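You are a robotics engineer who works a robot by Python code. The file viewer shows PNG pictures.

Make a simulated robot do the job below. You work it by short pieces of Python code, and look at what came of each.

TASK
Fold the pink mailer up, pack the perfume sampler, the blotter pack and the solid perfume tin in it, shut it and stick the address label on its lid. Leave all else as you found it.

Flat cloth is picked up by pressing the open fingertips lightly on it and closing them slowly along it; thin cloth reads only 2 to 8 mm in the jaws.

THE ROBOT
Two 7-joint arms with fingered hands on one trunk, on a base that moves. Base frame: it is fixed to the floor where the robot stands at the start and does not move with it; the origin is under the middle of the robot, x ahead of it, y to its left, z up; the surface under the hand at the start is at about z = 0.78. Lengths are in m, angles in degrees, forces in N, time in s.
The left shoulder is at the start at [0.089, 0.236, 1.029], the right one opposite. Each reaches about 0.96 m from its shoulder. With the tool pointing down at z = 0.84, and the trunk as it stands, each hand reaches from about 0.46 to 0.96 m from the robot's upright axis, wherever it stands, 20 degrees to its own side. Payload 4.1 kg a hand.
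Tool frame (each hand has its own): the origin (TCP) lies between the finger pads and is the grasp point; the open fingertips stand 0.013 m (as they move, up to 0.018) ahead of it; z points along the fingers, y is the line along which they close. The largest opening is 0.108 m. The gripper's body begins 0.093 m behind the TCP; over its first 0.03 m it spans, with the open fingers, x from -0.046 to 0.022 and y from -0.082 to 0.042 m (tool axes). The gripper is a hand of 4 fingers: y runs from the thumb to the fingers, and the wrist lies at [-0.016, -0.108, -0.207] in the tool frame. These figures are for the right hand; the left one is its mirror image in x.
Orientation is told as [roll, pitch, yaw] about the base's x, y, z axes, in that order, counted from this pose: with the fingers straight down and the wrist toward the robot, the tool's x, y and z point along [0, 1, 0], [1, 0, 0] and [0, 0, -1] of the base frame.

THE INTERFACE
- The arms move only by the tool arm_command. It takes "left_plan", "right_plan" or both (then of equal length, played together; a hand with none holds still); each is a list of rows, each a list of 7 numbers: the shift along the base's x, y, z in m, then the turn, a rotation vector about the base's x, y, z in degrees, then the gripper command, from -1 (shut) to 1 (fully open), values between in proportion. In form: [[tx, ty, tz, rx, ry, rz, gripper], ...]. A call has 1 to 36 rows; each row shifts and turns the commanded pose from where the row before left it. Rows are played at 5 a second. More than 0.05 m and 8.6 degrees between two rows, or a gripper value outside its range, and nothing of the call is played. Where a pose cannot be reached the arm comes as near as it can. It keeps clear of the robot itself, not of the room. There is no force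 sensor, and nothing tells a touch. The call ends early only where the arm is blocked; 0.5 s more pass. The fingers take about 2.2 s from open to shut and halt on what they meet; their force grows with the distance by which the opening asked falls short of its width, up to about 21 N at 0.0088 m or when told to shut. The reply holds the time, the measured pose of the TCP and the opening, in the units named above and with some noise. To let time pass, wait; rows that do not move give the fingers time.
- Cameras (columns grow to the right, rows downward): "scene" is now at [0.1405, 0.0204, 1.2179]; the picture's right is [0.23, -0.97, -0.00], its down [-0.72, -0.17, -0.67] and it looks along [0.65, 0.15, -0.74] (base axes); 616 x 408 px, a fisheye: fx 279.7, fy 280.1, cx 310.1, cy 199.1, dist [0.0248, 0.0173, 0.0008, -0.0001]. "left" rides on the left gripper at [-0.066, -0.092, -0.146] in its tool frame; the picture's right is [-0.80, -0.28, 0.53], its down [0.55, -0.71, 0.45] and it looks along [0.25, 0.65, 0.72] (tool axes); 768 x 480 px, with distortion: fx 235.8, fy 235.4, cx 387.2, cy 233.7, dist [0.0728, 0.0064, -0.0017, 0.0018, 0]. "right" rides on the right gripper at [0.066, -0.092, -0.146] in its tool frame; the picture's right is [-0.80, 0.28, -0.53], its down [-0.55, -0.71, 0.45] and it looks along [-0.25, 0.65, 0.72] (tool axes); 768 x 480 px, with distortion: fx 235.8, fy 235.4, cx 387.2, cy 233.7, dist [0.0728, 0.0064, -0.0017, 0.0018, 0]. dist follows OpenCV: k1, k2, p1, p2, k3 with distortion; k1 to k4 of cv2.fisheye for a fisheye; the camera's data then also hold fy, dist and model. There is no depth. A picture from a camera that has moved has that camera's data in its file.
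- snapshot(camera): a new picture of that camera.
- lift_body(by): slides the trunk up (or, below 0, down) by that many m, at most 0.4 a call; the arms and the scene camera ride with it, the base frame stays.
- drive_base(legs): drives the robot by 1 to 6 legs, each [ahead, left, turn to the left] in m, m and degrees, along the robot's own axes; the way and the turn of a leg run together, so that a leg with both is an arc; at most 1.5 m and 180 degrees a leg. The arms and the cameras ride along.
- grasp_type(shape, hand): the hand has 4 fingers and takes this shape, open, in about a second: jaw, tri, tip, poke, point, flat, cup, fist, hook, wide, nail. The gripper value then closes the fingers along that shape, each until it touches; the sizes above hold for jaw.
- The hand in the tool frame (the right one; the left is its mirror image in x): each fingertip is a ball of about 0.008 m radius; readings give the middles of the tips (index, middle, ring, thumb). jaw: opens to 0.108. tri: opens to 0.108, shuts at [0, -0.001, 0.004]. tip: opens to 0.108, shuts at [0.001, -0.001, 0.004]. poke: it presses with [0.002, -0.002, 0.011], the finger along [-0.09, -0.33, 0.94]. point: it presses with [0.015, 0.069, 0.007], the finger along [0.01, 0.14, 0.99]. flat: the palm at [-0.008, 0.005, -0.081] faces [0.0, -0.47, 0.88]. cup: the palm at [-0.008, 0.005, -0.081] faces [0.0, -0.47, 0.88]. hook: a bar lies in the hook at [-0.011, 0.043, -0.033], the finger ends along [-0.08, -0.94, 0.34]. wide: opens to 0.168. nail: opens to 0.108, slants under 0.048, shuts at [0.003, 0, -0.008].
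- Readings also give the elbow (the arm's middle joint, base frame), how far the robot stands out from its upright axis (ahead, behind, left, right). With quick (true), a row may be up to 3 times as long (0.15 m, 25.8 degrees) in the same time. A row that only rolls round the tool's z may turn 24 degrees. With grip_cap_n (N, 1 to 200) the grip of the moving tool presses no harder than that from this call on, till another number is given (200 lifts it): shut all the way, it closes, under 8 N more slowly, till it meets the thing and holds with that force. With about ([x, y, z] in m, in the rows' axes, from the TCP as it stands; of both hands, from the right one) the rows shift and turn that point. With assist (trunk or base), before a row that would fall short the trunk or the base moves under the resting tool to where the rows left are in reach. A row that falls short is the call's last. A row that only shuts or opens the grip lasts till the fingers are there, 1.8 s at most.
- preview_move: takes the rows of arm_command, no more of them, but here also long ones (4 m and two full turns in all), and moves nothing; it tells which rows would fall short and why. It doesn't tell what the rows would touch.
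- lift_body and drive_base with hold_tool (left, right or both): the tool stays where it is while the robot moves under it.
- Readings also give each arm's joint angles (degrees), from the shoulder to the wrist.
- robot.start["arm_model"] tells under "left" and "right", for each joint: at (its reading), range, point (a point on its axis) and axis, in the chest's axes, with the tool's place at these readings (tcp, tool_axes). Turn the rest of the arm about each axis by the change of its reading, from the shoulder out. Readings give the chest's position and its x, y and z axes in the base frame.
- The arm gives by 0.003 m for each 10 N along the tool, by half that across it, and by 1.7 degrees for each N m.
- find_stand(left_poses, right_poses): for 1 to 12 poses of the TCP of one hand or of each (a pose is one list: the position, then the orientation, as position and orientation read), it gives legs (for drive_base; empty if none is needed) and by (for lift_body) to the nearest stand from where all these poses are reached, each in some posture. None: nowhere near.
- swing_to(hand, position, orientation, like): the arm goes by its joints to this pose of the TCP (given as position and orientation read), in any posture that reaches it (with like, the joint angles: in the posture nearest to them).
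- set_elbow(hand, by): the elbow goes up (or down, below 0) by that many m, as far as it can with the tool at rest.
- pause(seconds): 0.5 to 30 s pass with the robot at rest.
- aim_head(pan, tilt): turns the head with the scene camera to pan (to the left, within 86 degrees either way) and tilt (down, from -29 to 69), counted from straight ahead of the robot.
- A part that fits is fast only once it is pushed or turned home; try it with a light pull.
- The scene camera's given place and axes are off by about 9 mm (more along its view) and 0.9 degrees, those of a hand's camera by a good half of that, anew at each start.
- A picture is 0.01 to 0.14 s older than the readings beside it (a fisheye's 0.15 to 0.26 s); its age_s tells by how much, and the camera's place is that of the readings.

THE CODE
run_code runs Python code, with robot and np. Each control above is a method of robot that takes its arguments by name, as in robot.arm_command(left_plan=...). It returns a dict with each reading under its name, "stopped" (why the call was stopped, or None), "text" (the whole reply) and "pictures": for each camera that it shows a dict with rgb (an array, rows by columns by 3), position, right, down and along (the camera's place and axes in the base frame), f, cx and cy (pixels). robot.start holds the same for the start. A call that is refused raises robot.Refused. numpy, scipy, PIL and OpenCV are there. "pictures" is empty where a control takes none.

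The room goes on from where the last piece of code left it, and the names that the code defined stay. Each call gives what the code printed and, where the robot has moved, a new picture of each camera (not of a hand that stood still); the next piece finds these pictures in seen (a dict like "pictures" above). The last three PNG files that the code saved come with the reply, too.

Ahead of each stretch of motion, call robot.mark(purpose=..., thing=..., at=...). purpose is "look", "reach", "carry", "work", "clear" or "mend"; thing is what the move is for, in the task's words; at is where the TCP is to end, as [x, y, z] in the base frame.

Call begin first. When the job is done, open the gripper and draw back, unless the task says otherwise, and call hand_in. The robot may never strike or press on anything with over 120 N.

Request:
begin()

```text
The code runs in /workdir/runs/start0.
time: 0.0
left_position: [0.6041, 0.2989, 1.0165]
left_orientation: [0.0, 0.1, 0.0]
left_grip_width: 0.1077
left_shape: jaw
left_fingertips: [[-0.0095, 0.061, 0.004], [0.0102, 0.0616, 0.004], [0.0283, 0.0624, 0.0008], [0.0075, -0.061, 0.0019]]
left_joint angles: [59.7, 62.8, -19.3, 123.0, 68.0, -107.9, 55.7]
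left_elbow: [0.3417, 0.5235, 0.9967]
right_position: [0.5377, -0.1638, 1.0689]
right_orientation: [0.0, 0.1, 0.0]
right_grip_width: 0.1076
right_shape: jaw
right_fingertips: [[0.009, 0.0606, 0.0039], [-0.0098, 0.0622, 0.004], [-0.0278, 0.0618, 0.0], [-0.0068, -0.061, 0.0025]]
right_joint angles: [90.8, 64.2, -42.4, 109.1, -99.7, 103.6, -118.9]
right_elbow: [0.3681, -0.4789, 1.1434]
trunk travel left (down, up): [-0.525, 0.415]
robot x, y, heading: [0.0011, -0.0031, -0.2]
stands out: [0.687, 0.289, 0.607, 0.557]
chest position: [0.0044, 0.0013, 1.0176]
chest axes: [[1.0, 0.0, -0.004], [0.0, 1.0, -0.0004], [0.004, 0.0004, 1.0]]
head pan, tilt: [13.2, 47.5]
at 0 s; pictures: scene, right, left
```

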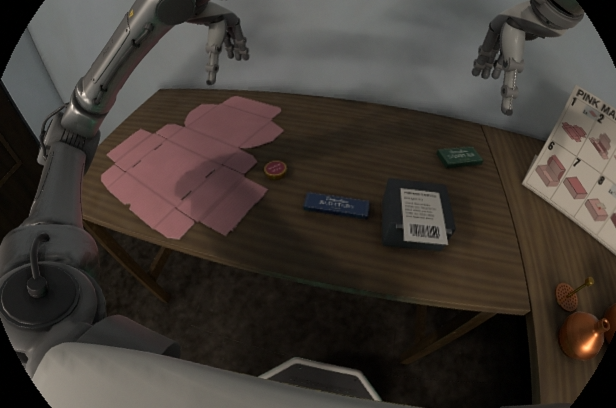

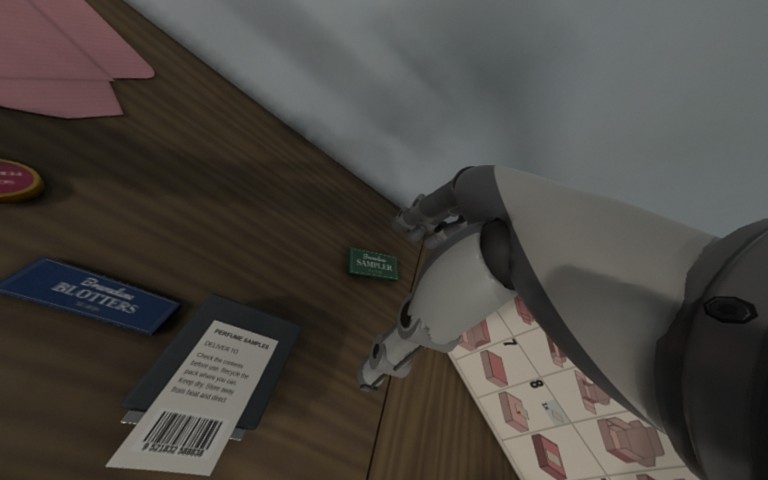

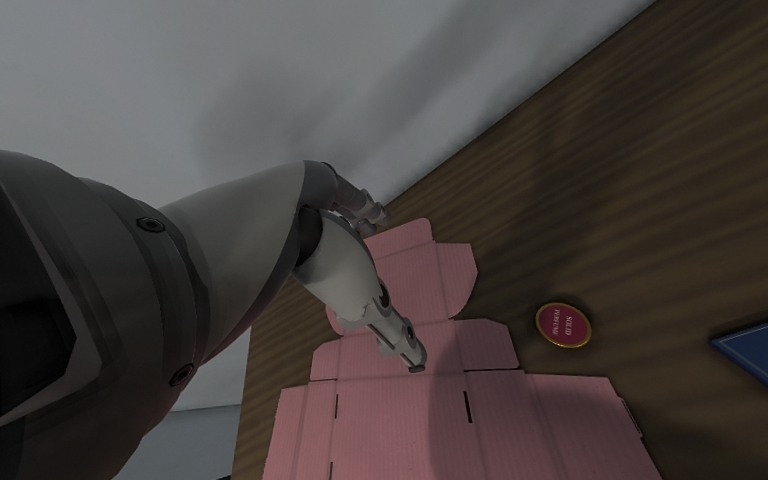

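```python
import numpy as np, cv2, json
from PIL import Image
s=robot.start
print([k for k in s.keys()])
for k,v in s['pictures'].items():
    print(k,{kk:(vv if kk!='rgb' else vv.shape) for kk,vv in v.items()})
print(s['arm_model'])
print([m for m in dir(robot) if not m.startswith('_')])
def save(rgb,name,crop=None,scale=1,gamma=1.0):
    im=rgb
    if crop: im=im[crop[1]:crop[3],crop[0]:crop[2]]
    if gamma!=1.0: im=(255*(im/255.)**gamma).astype(np.uint8)
    im=cv2.resize(im,None,fx=scale,fy=scale,interpolation=cv2.INTER_CUBIC)
    Image.fromarray(im).save(name)
P=s['pictures']
save(P['scene']['rgb'],'a.png',(80,80,320,260),5,0.7)
save(P['right']['rgb'],'b.png',(430,280,700,480),4,0.7)
save(P['left']['rgb'],'c.png',(240,200,680,480),3,0.7)
```

```text
['stopped', 'text', 'time', 'left_position', 'left_orientation', 'left_grip_width', 'left_shape', 'left_fingertips', 'left_joint angles', 'left_elbow', 'right_position', 'right_orientation', 'right_grip_width', 'right_shape', 'right_fingertips', 'right_joint angles', 'right_elbow', 'trunk travel left (down, up)', 'robot x, y, heading', 'stands out', 'chest position', 'chest axes', 'head pan, tilt', 'pictures', 'arm_model']
scene {'position': array([0.1405, 0.0204, 1.2179]), 'right': array([ 2.277e-01, -9.737e-01, -6.000e-04]), 'down': array([-0.7206, -0.1681, -0.6727]), 'along': array([ 0.6549,  0.1535, -0.7399]), 'f': 279.7, 'cx': 310.1, 'cy': 199.1, 'fy': 280.1, 'dist': array([ 0.0248,  0.0173,  0.0008, -0.0001]), 'model': 'fisheye', 'age_s': 0.192, 'rgb': (408, 616, 3)}
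right {'position': array([ 0.4452, -0.0976,  1.216 ]), 'right': array([ 0.2855, -0.7973,  0.5318]), 'down': array([-0.7068, -0.5499, -0.4452]), 'along': array([ 0.6474, -0.2487, -0.7205]), 'f': 235.8, 'cx': 387.2, 'cy': 233.7, 'fy': 235.4, 'dist': array([ 0.0728,  0.0064, -0.0017,  0.0018,  0.    ]), 'model': 'radial', 'age_s': 0.039, 'rgb': (480, 768, 3)}
left {'position': array([0.513 , 0.2333, 1.1625]), 'right': array([-0.2835, -0.7976, -0.5324]), 'down': array([-0.7063,  0.5493, -0.4468]), 'along': array([ 0.6488,  0.2495, -0.719 ]), 'f': 235.8, 'cx': 387.2, 'cy': 233.7, 'fy': 235.4, 'dist': array([ 0.0728,  0.0064, -0.0017,  0.0018,  0.    ]), 'model': 'radial', 'age_s': 0.026, 'rgb': (480, 768, 3)}
{'left': {'at': [59.65, 62.78, -19.32, 123.04, 68.03, -107.88, 55.74], 'range': [[-66.0, 170.0], [-23.0, 147.0], [-147.0, 147.0], [2.0, 144.0], [-164.0, 164.0], [-115.0, 115.0], [-172.0, 172.0]], 'point': [[0.0659, 0.1653, 0.0006], [0.0846, 0.2357, 0.011], [0.154, 0.3261, -0.0032], [0.3374, 0.5236, -0.0176], [0.3903, 0.4539, 0.0496], [0.4868, 0.314, 0.21], [0.5202, 0.314, 0.1663]], 'axis': [[0.0012, -0.9552, -0.2959], [0.5019, -0.2553, 0.8264], [-0.6044, -0.787, 0.1239], [0.4179, -0.4455, -0.7918], [-0.2391, 0.7868, -0.5689], [-0.6565, -0.5627, -0.5023], [-0.6075, -0.0004, 0.7944]], 'slides': [False, False, False, False, False, False, False], 'tcp': [0.5965, 0.2979, 0.0038], 'tool_axes': [[0.0, 1.0, 0.0004], [1.0, 0.0, 0.0071], [0.0071, 0.0004, -1.0]]}, 'right': {'at': [90.84, 64.21, -42.35, 109.1, -99.73, 103.61, -118.95], 'range': [[-66.0, 170.0], [-23.0, 147.0], [-147.0, 147.0], [2.0, 144.0], [-164.0, 164.0], [-115.0, 115.0], [-172.0, 172.0]], 'point': [[0.0659, -0.166, 0.0005], [0.0875, -0.2331, 0.0217], [0.1657, -0.3131, 0.0479], [0.3633, -0.4788, 0.1273], [0.4129,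 -0.4029, 0.19], [0.4194, -0.1805, 0.2615], [0.4528, -0.1804, 0.2178]], 'axis': [[-0.0012, -0.9554, 0.2952], [0.0185, -0.2951, -0.9553], [0.6808, -0.696, 0.2282], [-0.5536, -0.2849, 0.7826], [0.2306, 0.8505, 0.4727], [-0.6951, 0.4839, -0.5316], [0.6075, 0.0001, -0.7943]], 'slides': [False, False, False, False, False, False, False], 'tcp': [0.5291, -0.1642, 0.0553], 'tool_axes': [[-0.0001, 1.0, 0.0], [1.0, 0.0001, 0.0071], [0.0071, 0.0, -1.0]]}}
['Refused', 'start']
at 0 s; pictures: a.png, b.png, c.png
```

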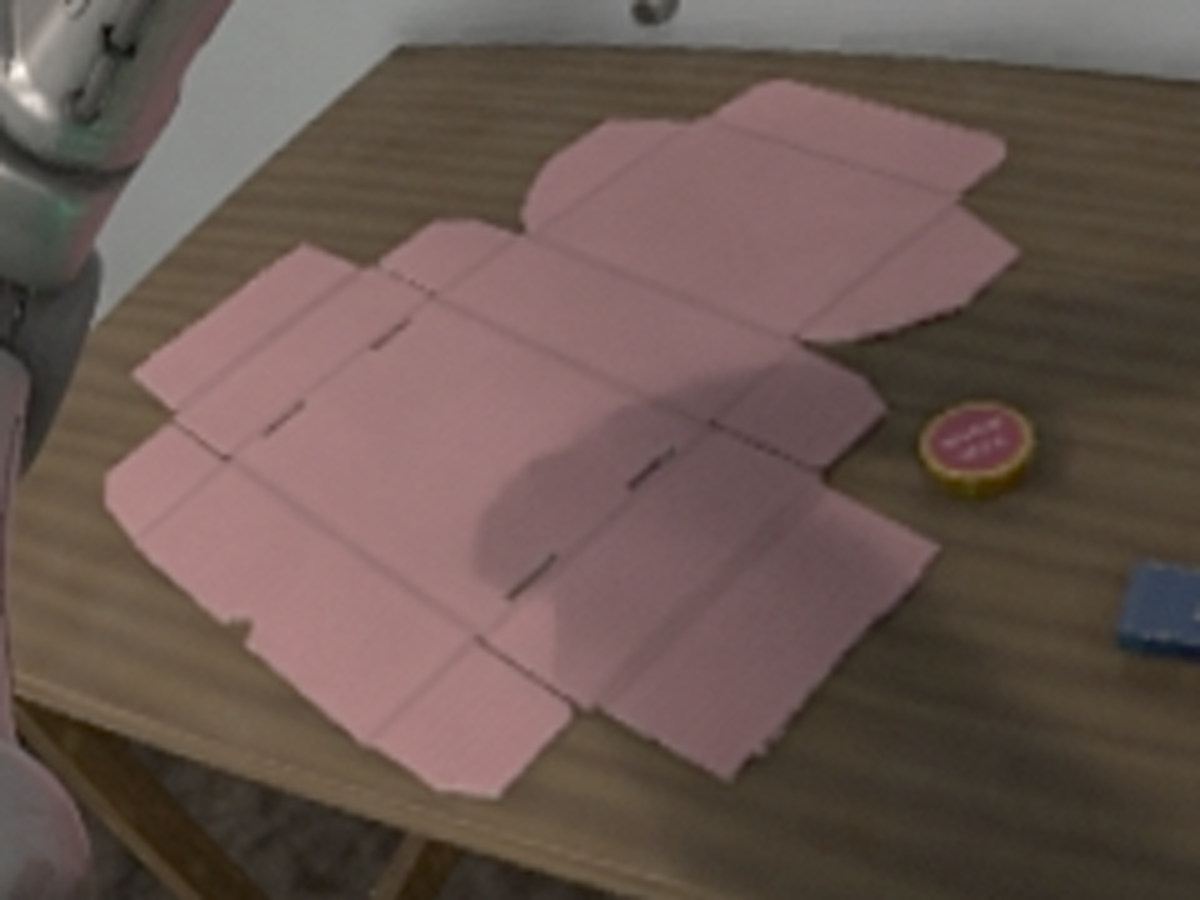

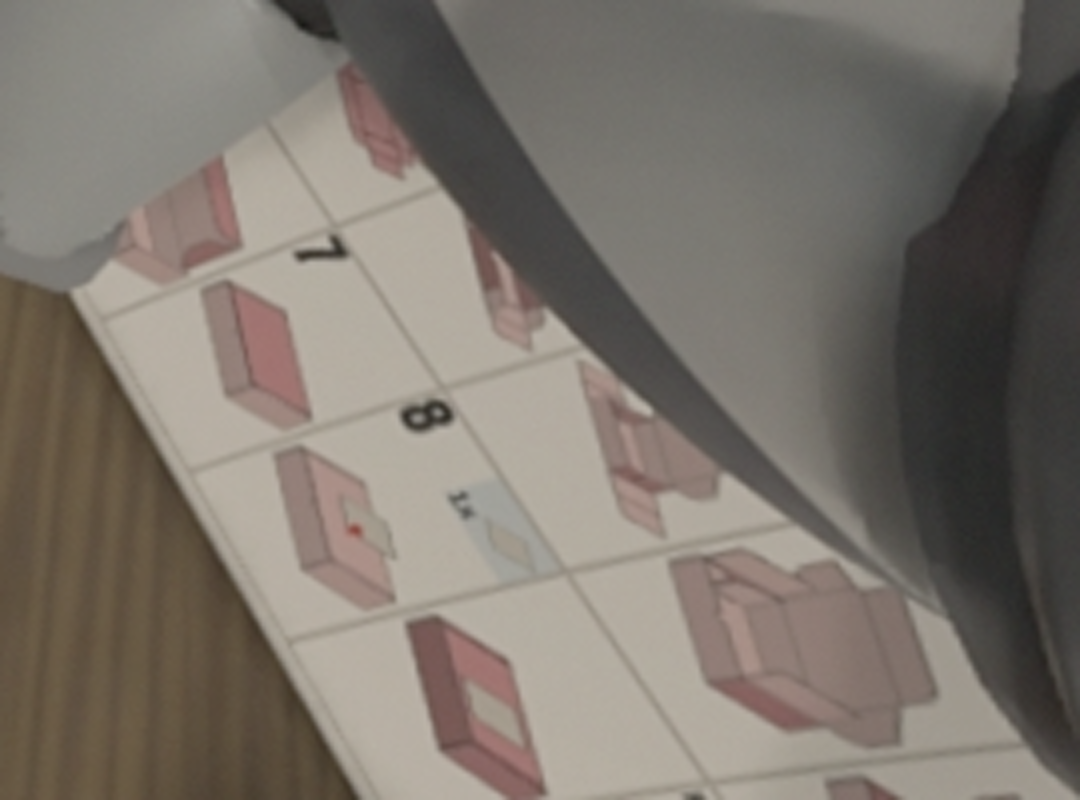

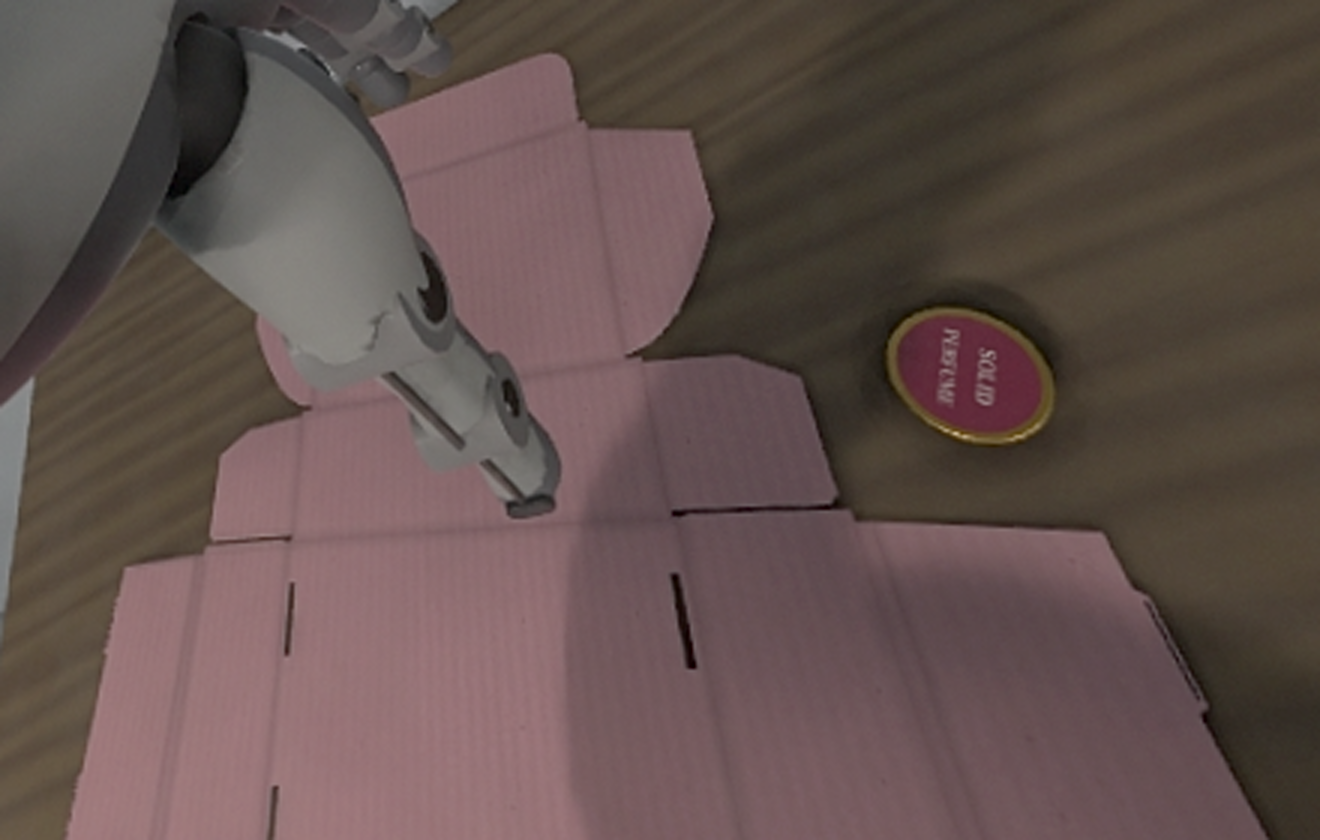

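```python
robot.mark(purpose="look",thing="instruction card of the pink mailer",at=[0.5377,-0.1638,1.0689])
r=robot.aim_head(pan=-52,tilt=33)
print(r['text'])
im=r['pictures']['scene']['rgb'] if r['pictures'] else robot.snapshot(camera='scene')['pictures']['scene']['rgb']
save(im,'a.png',(180,90,460,320),5,0.8)
```

```text
time: 1.8
left_position: [0.6043, 0.299, 1.0165]
left_orientation: [0.0, 0.1, 0.0]
left_grip_width: 0.1077
left_shape: jaw
left_fingertips: [[-0.0095, 0.061, 0.004], [0.0102, 0.0616, 0.004], [0.0283, 0.0624, 0.0008], [0.0075, -0.061, 0.0019]]
left_joint angles: [59.7, 62.8, -19.3, 123.0, 68.1, -107.9, 55.7]
left_elbow: [0.3375, 0.5248, 0.9987]
right_position: [0.5379, -0.1637, 1.0691]
right_orientation: [-0.1, 0.1, 0.0]
right_grip_width: 0.1076
right_shape: jaw
right_fingertips: [[0.009, 0.0606, 0.0039], [-0.0098, 0.0622, 0.004], [-0.0278, 0.0618, 0.0], [-0.0068, -0.061, 0.0025]]
right_joint angles: [90.9, 64.2, -42.4, 109.0, -99.7, 103.7, -119.0]
right_elbow: [0.3681, -0.4789, 1.1434]
trunk travel left (down, up): [-0.525, 0.415]
robot x, y, heading: [0.0011, -0.0031, -0.2]
stands out: [0.687, 0.289, 0.607, 0.556]
chest position: [0.0044, 0.0012, 1.0176]
chest axes: [[1.0, 0.0, -0.004], [0.0, 1.0, -0.0003], [0.004, 0.0003, 1.0]]
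head pan, tilt: [-52.0, 33.1]
at 2 s; pictures: scene, a.png
```

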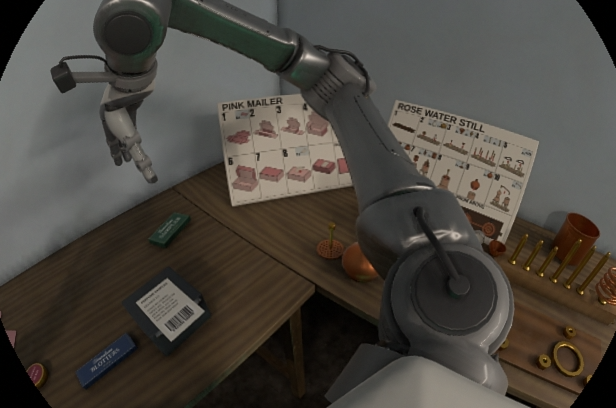

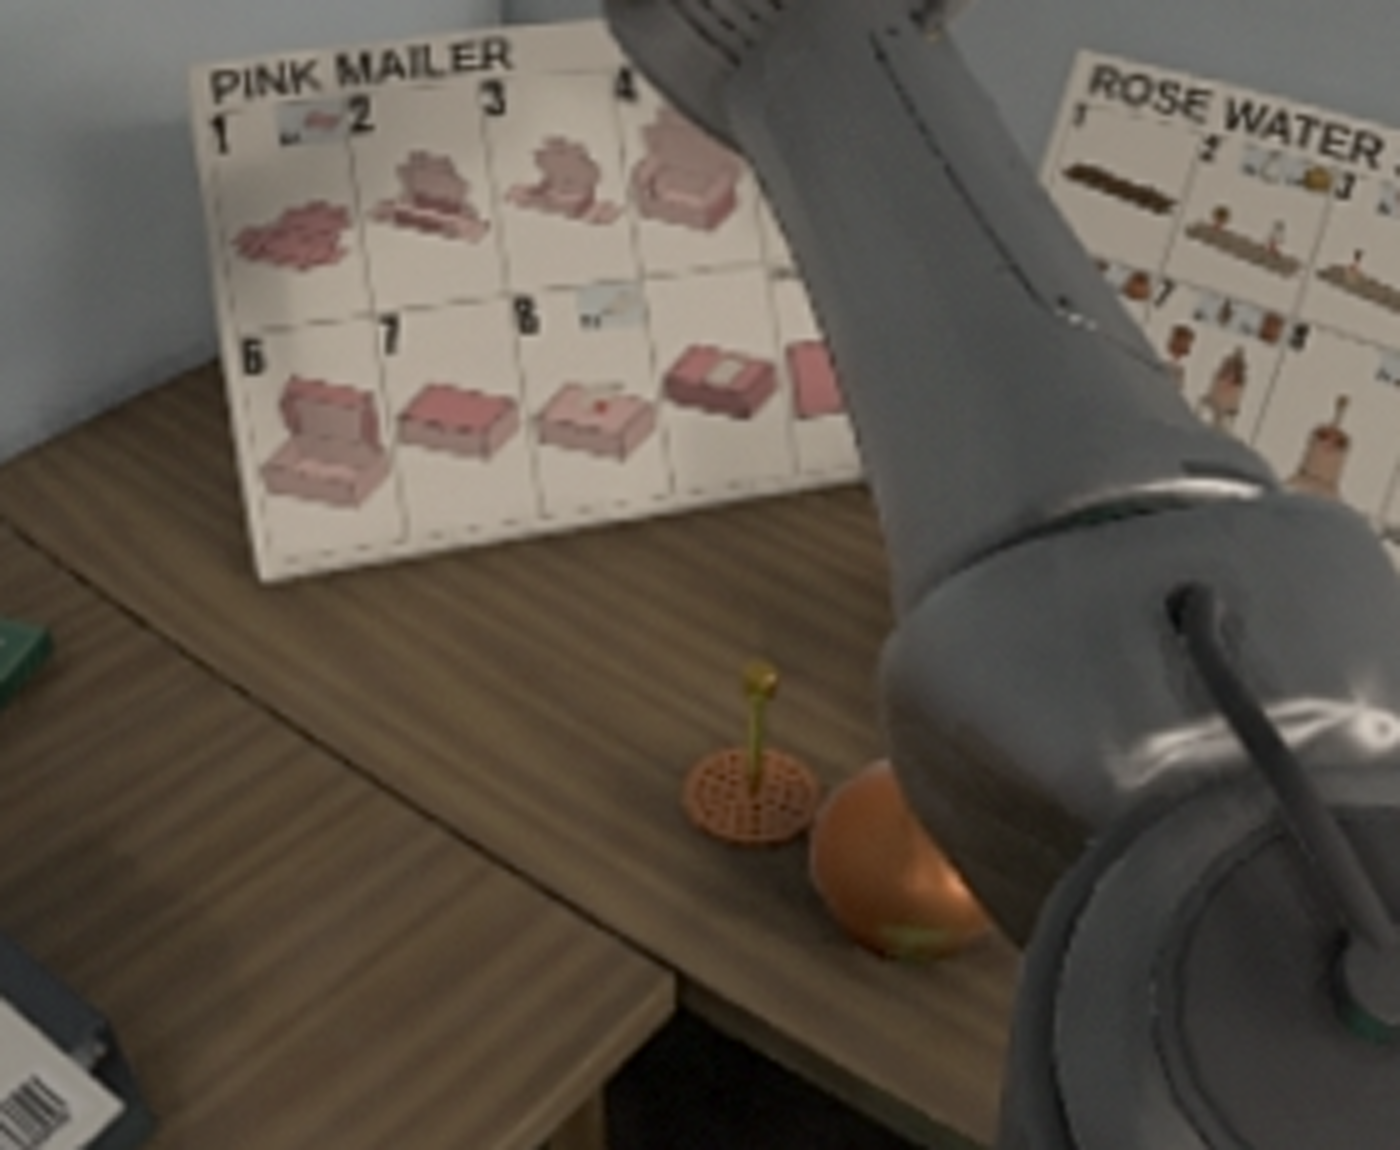

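```python
from scipy.spatial.transform import Rotation as Rot
def Kof(c): return np.array([[c['f'],0,c['cx']],[0,c.get('fy',c['f']),c['cy']],[0,0,1.]])
def Rof(c): return np.array([c['right'],c['down'],c['along']]).T
def proj(c,P):
    P=np.asarray(P,float).reshape(-1,3)
    Q=(P-c['position'])@Rof(c)
    x=Q[:,0]/Q[:,2]; y=Q[:,1]/Q[:,2]; d=c['dist']
    if c['model']=='fisheye':
        rr=np.hypot(Q[:,0],Q[:,1])+1e-12; th=np.arctan2(rr,Q[:,2])
        td=th*(1+d[0]*th**2+d[1]*th**4+d[2]*th**6+d[3]*th**8)
        xd=td*Q[:,0]/rr; yd=td*Q[:,1]/rr
    else:
        r2=x*x+y*y; k=1+d[0]*r2+d[1]*r2**2+d[4]*r2**3
        xd=x*k+2*d[2]*x*y+d[3]*(r2+2*x*x); yd=y*k+d[2]*(r2+2*y*y)+2*d[3]*x*y
        xd=np.where(Q[:,2]>0.005,xd,1e4)
    return np.c_[c['f']*xd+c['cx'],c['fy']*yd+c['cy']]
def ray(c,uv):
    uv=np.asarray(uv,float).reshape(-1,1,2)
    if c['model']=='fisheye': n=cv2.fisheye.undistortPoints(uv,Kof(c),np.array(c['dist'],float))
    else: n=cv2.undistortPointsIter(uv,Kof(c),np.array(c['dist'],float),None,None,(3,100,1e-9))
    n=n.reshape(-1,2); v=np.c_[n,np.ones(len(n))]@Rof(c).T
    return v/np.linalg.norm(v,axis=1,keepdims=True)
def hit(c,uv,z=0.78):
    v=ray(c,uv); t=(z-c['position'][2])/v[:,2]
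    return c['position']+v*t[:,None]
def tri(obs):
    A=np.zeros((3,3));b=np.zeros(3)
    for c,uv in obs:
        v=ray(c,uv)[0]; M=np.eye(3)-np.outer(v,v); A+=M; b+=M@c['position']
    p=np.linalg.solve(A,b)
    return p,[float(np.linalg.norm(np.cross(p-c['position'],ray(c,uv)[0]))) for c,uv in obs]
def snap(cam,n=6):
    cs=[robot.snapshot(camera=cam)['pictures'][cam] for i in range(n)]
    c=dict(cs[-1]); c['rgb']=np.mean([k['rgb'].astype(float) for k in cs],0).round().astype(np.uint8)
    for k in ['position','right','down','along']: c[k]=np.mean([q[k] for q in cs],0)
    return c
def ortho(c,x0,x1,y0,y1,z=0.78,res=0.0005,gamma=0.7,grid=0.05):
    xs=np.arange(x1,x0,-res); ys=np.arange(y1,y0,-res)
    X,Y=np.meshgrid(xs,ys,indexing='ij')
    uv=proj(c,np.c_[X.ravel(),Y.ravel(),np.full(X.size,z)]).astype(np.float32)
    im=cv2.remap(c['rgb'],uv[:,0].reshape(X.shape),uv[:,1].reshape(X.shape),cv2.INTER_CUBIC)
    im=(255*(im/255.)**gamma).astype(np.uint8).copy()
    if grid:
        for x in np.arange(np.ceil(x0/grid)*grid,x1,grid):
            i=int(round((x1-x)/res)); cv2.putText(im,'%.2f'%x,(2,i-2),0,0.45,(255,255,0),1)
            for y in np.arange(np.ceil(y0/grid)*grid,y1,grid):
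                j=int(round((y1-y)/res)); cv2.drawMarker(im,(j,i),(0,255,255),0,7,1)
        for y in np.arange(np.ceil(y0/grid)*grid,y1,grid):
            j=int(round((y1-y)/res)); cv2.putText(im,'%.2f'%y,(j-15,12),0,0.45,(255,255,0),1)
    return im
S0=P['scene']; L0=snap('left',8); R0=snap('right',8); S1=snap('scene',10)
save(S1['rgb'],'a.png',(215,90,365,215),9,0.9)
Image.fromarray(ortho(S0,0.25,0.85,-0.45,0.7,res=0.0008)).save('b.png')
Image.fromarray(ortho(L0,0.35,0.85,0.05,0.7,res=0.0005)).save('c.png')
```

```text
at 2 s; pictures: a.png, b.png, c.png
```

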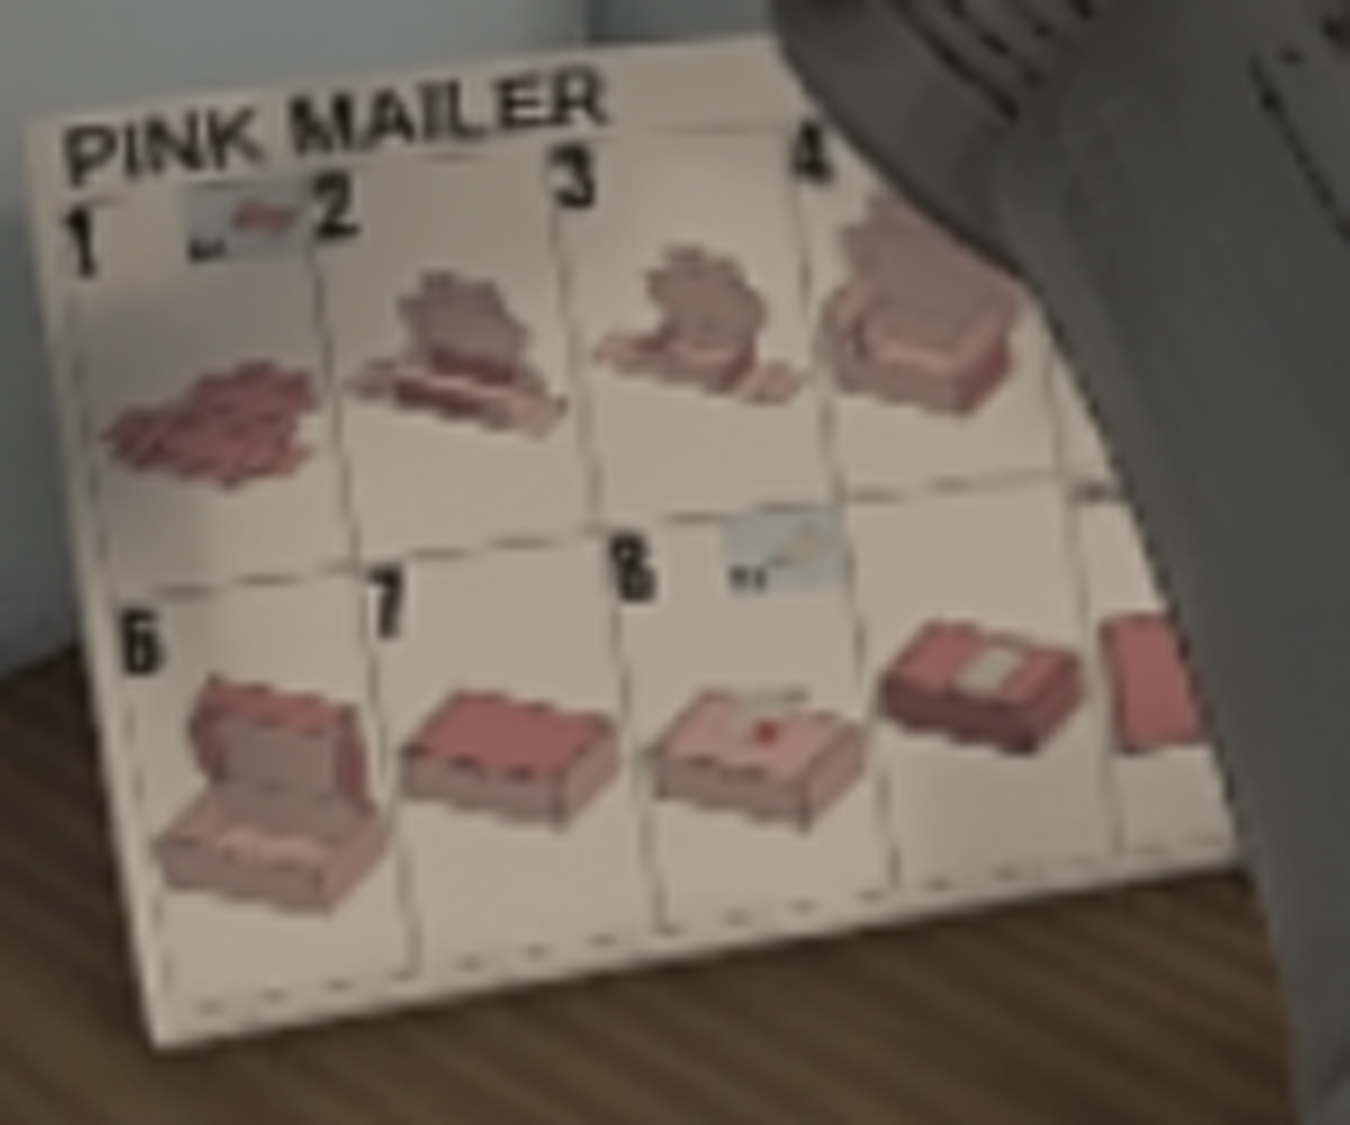

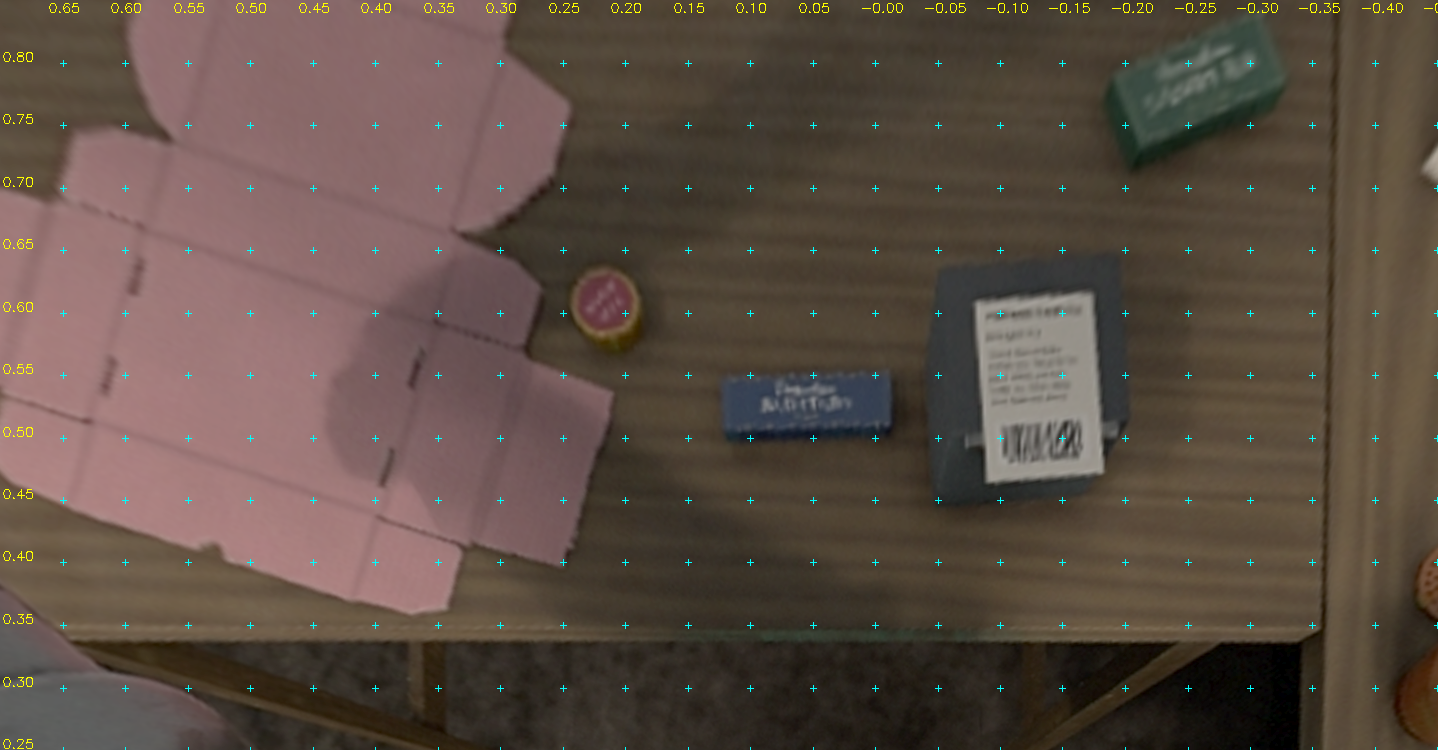

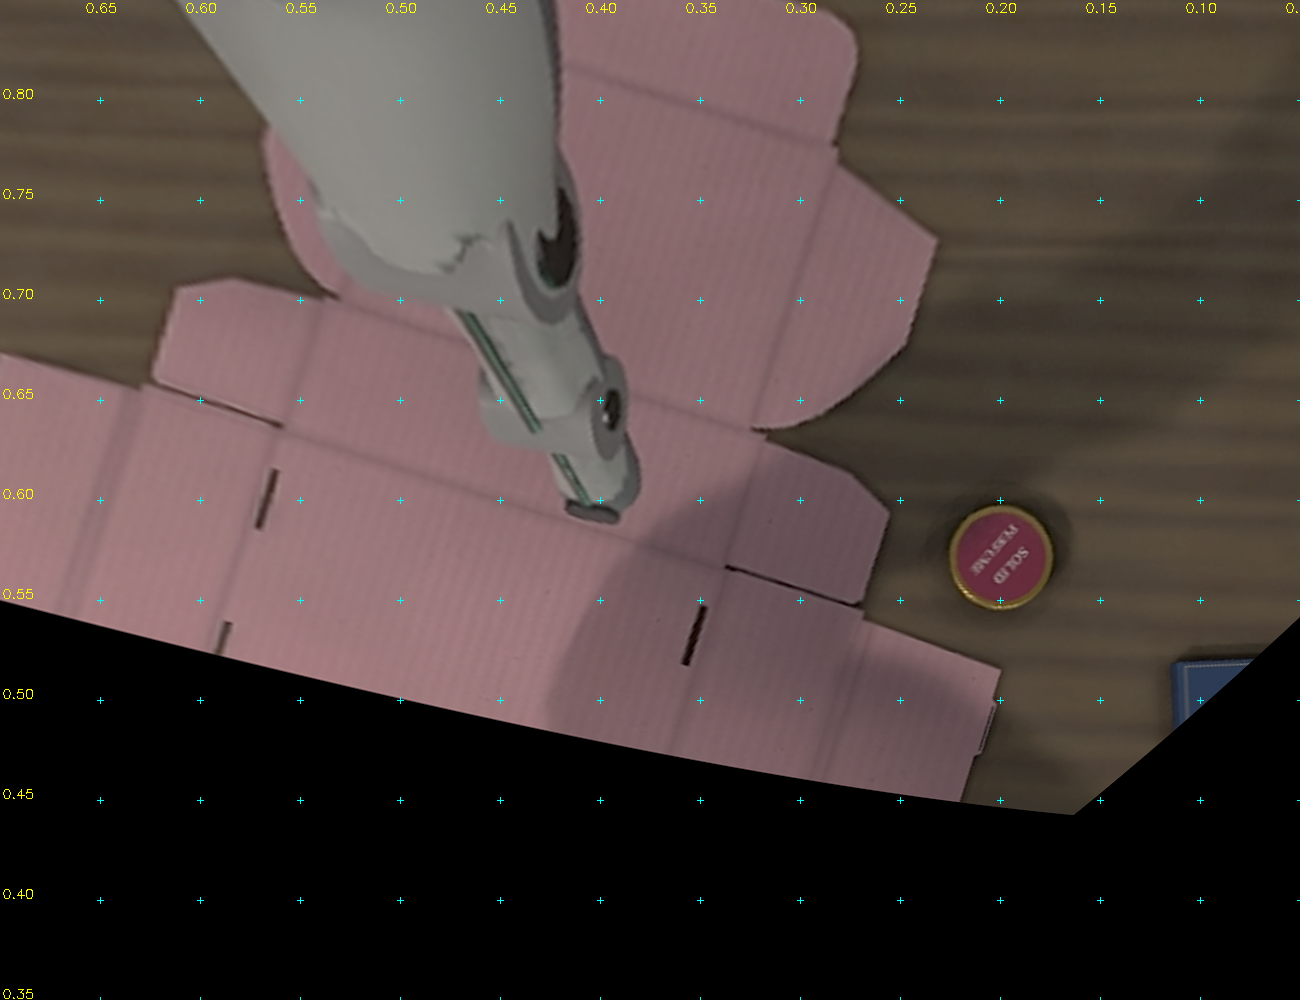

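```python
robot.mark(purpose="look",thing="pink mailer and the floor before it",at=[0.6041,0.2989,1.0165])
r=robot.aim_head(pan=50,tilt=45)
S2=snap('scene',10)
save(S2['rgb'],'a.png',None,2.4,0.6)
save(S0['rgb'],'b.png',(440,0,600,130),7,0.7)
save(S1['rgb'],'c.png',(40,30,200,200),6,0.7)
print({k:v for k,v in S2.items() if k!='rgb'})
```

```text
{'position': array([0.1132, 0.0696, 1.222 ]), 'right': array([ 0.7644, -0.6447, -0.0028]), 'down': array([-0.4581, -0.54  , -0.7061]), 'along': array([ 0.4537,  0.541 , -0.7081]), 'f': 279.7, 'cx': 310.1, 'cy': 199.1, 'fy': 280.1, 'dist': array([ 0.0248,  0.0173,  0.0008, -0.0001]), 'model': 'fisheye', 'age_s': 0.171}
at 4 s; pictures: scene, a.png, b.png, c.png
```

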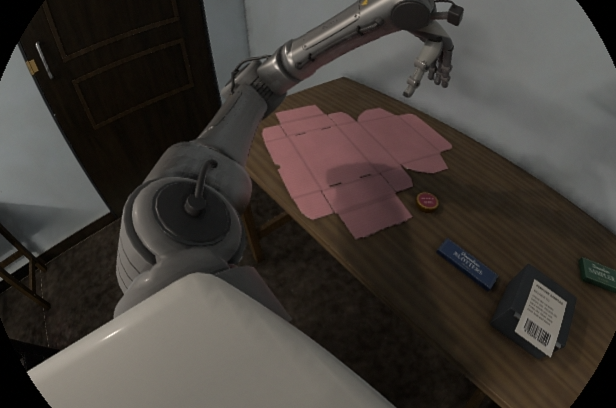

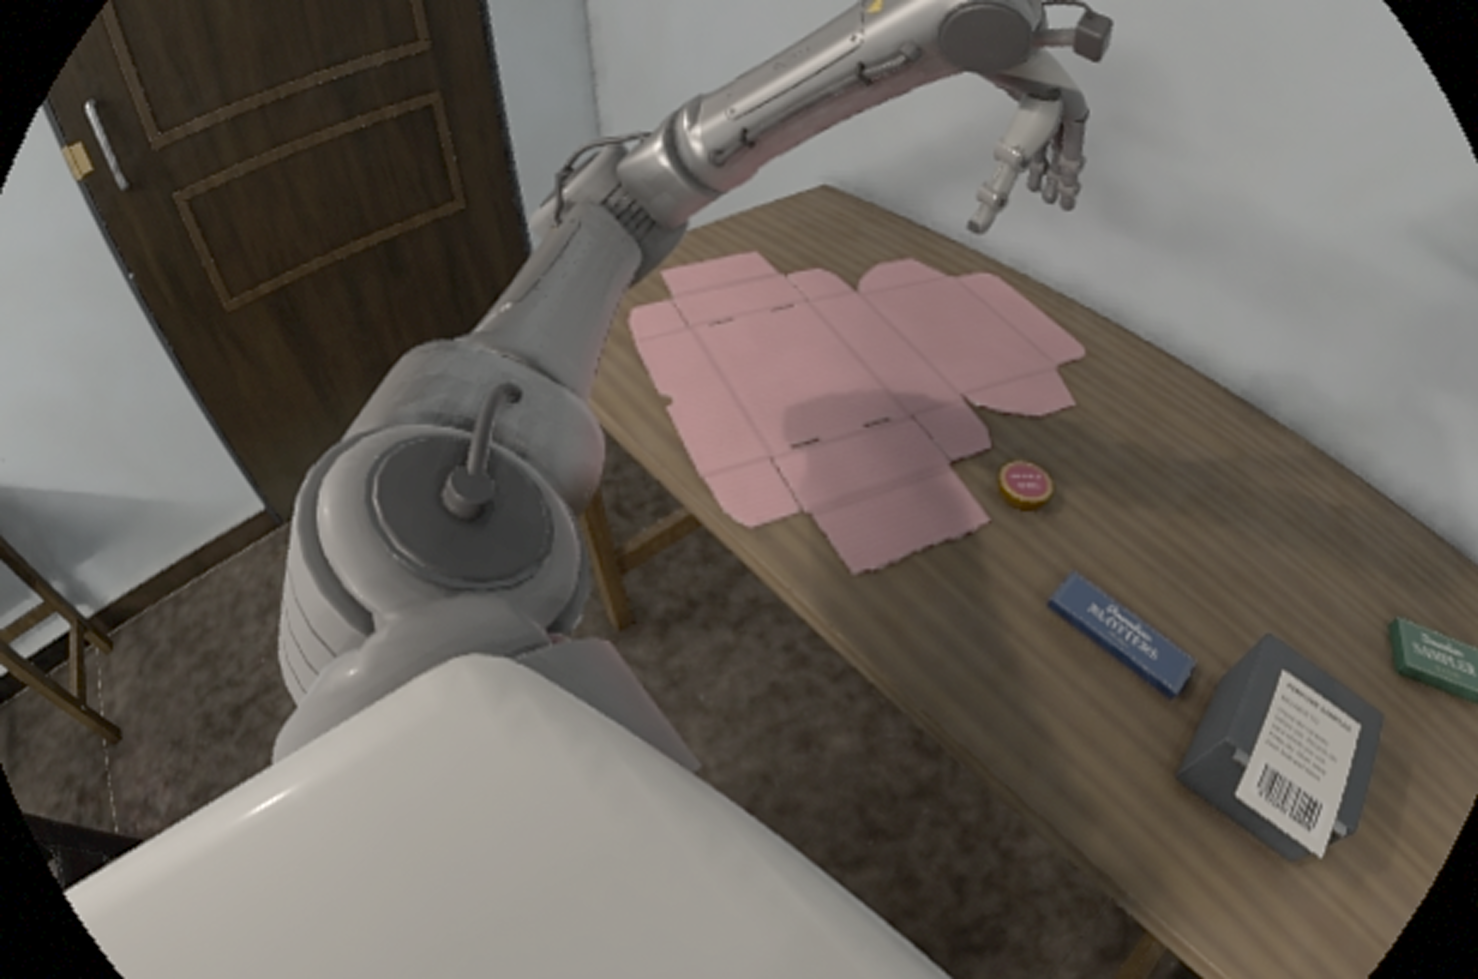

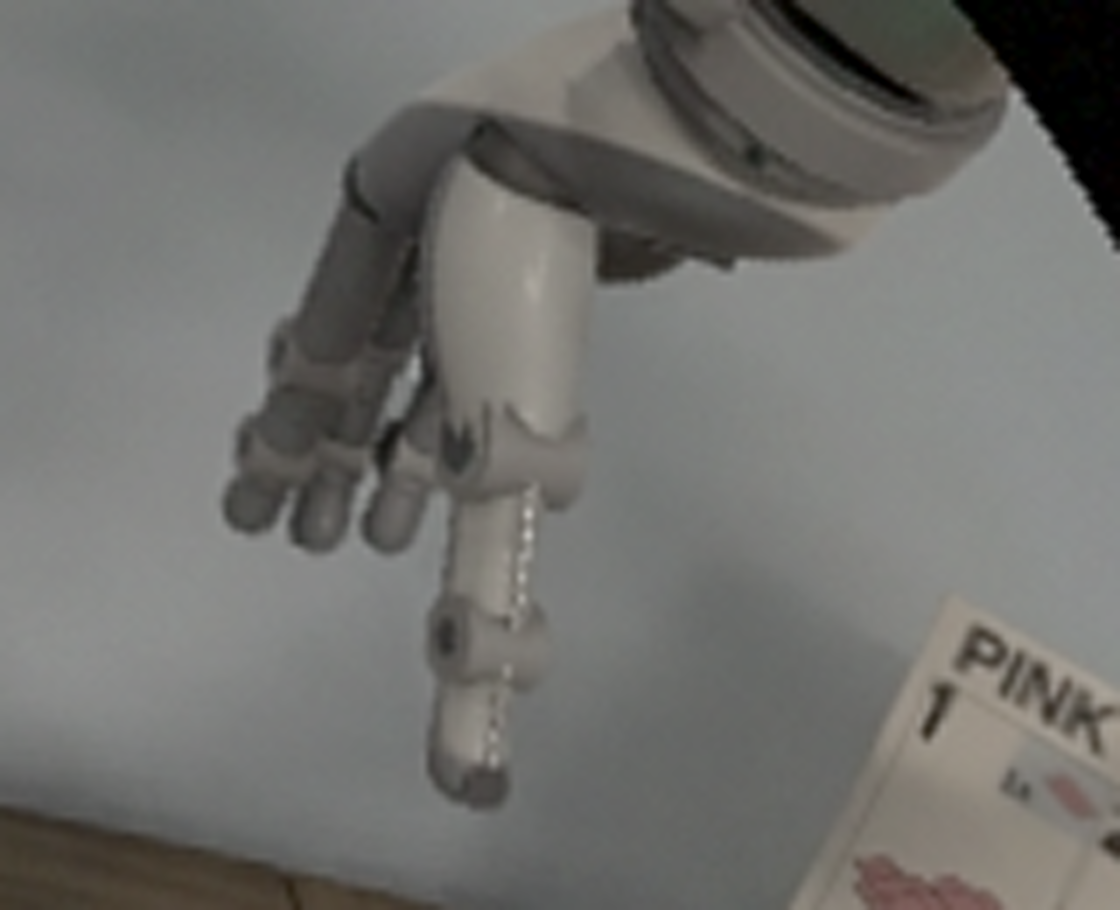

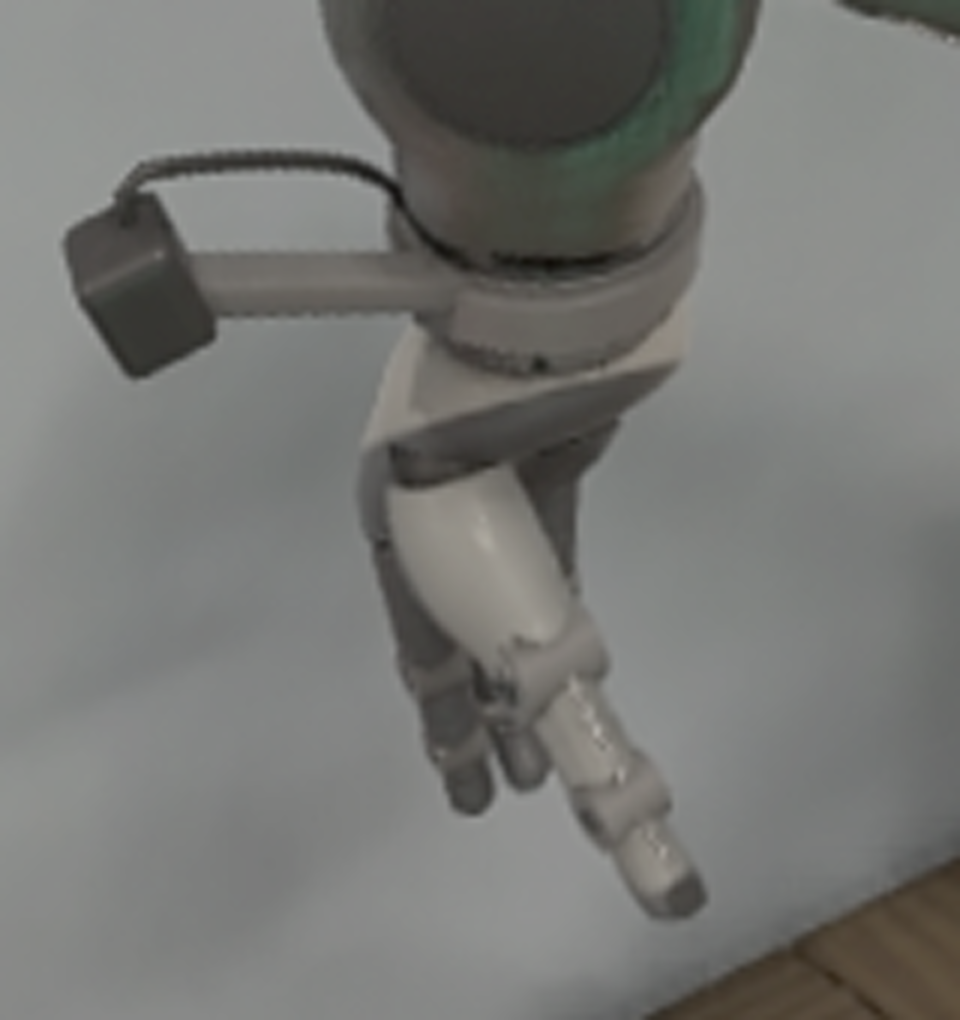

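```python
Image.fromarray(ortho(S2,0.30,1.0,0.1,0.85,res=0.0006)).save('a.png')
Image.fromarray(ortho(R0,0.35,1.0,-0.4,0.45,res=0.0006)).save('b.png')
save(L0['rgb'],'c.png',(560,350,700,480),8,0.6)
print(hit(S2,[[620/2.4,630/2.4],[265/2.4,510/2.4],[110/2.4,645/2.4],[120/2.4,740/2.4]],0))
print(hit(S2,[[825/2.4,185/2.4]],0.78))
```

```text
[[ 0.39622694  0.82380349  0.        ]
 [-0.24678406  1.80047808  0.        ]
 [-0.81769899  1.62352881  0.        ]
 [-0.81099099  1.2928314   0.        ]]
[[1.00224745 0.89409222 0.78      ]]
at 4 s; pictures: a.png, b.png, c.png
```

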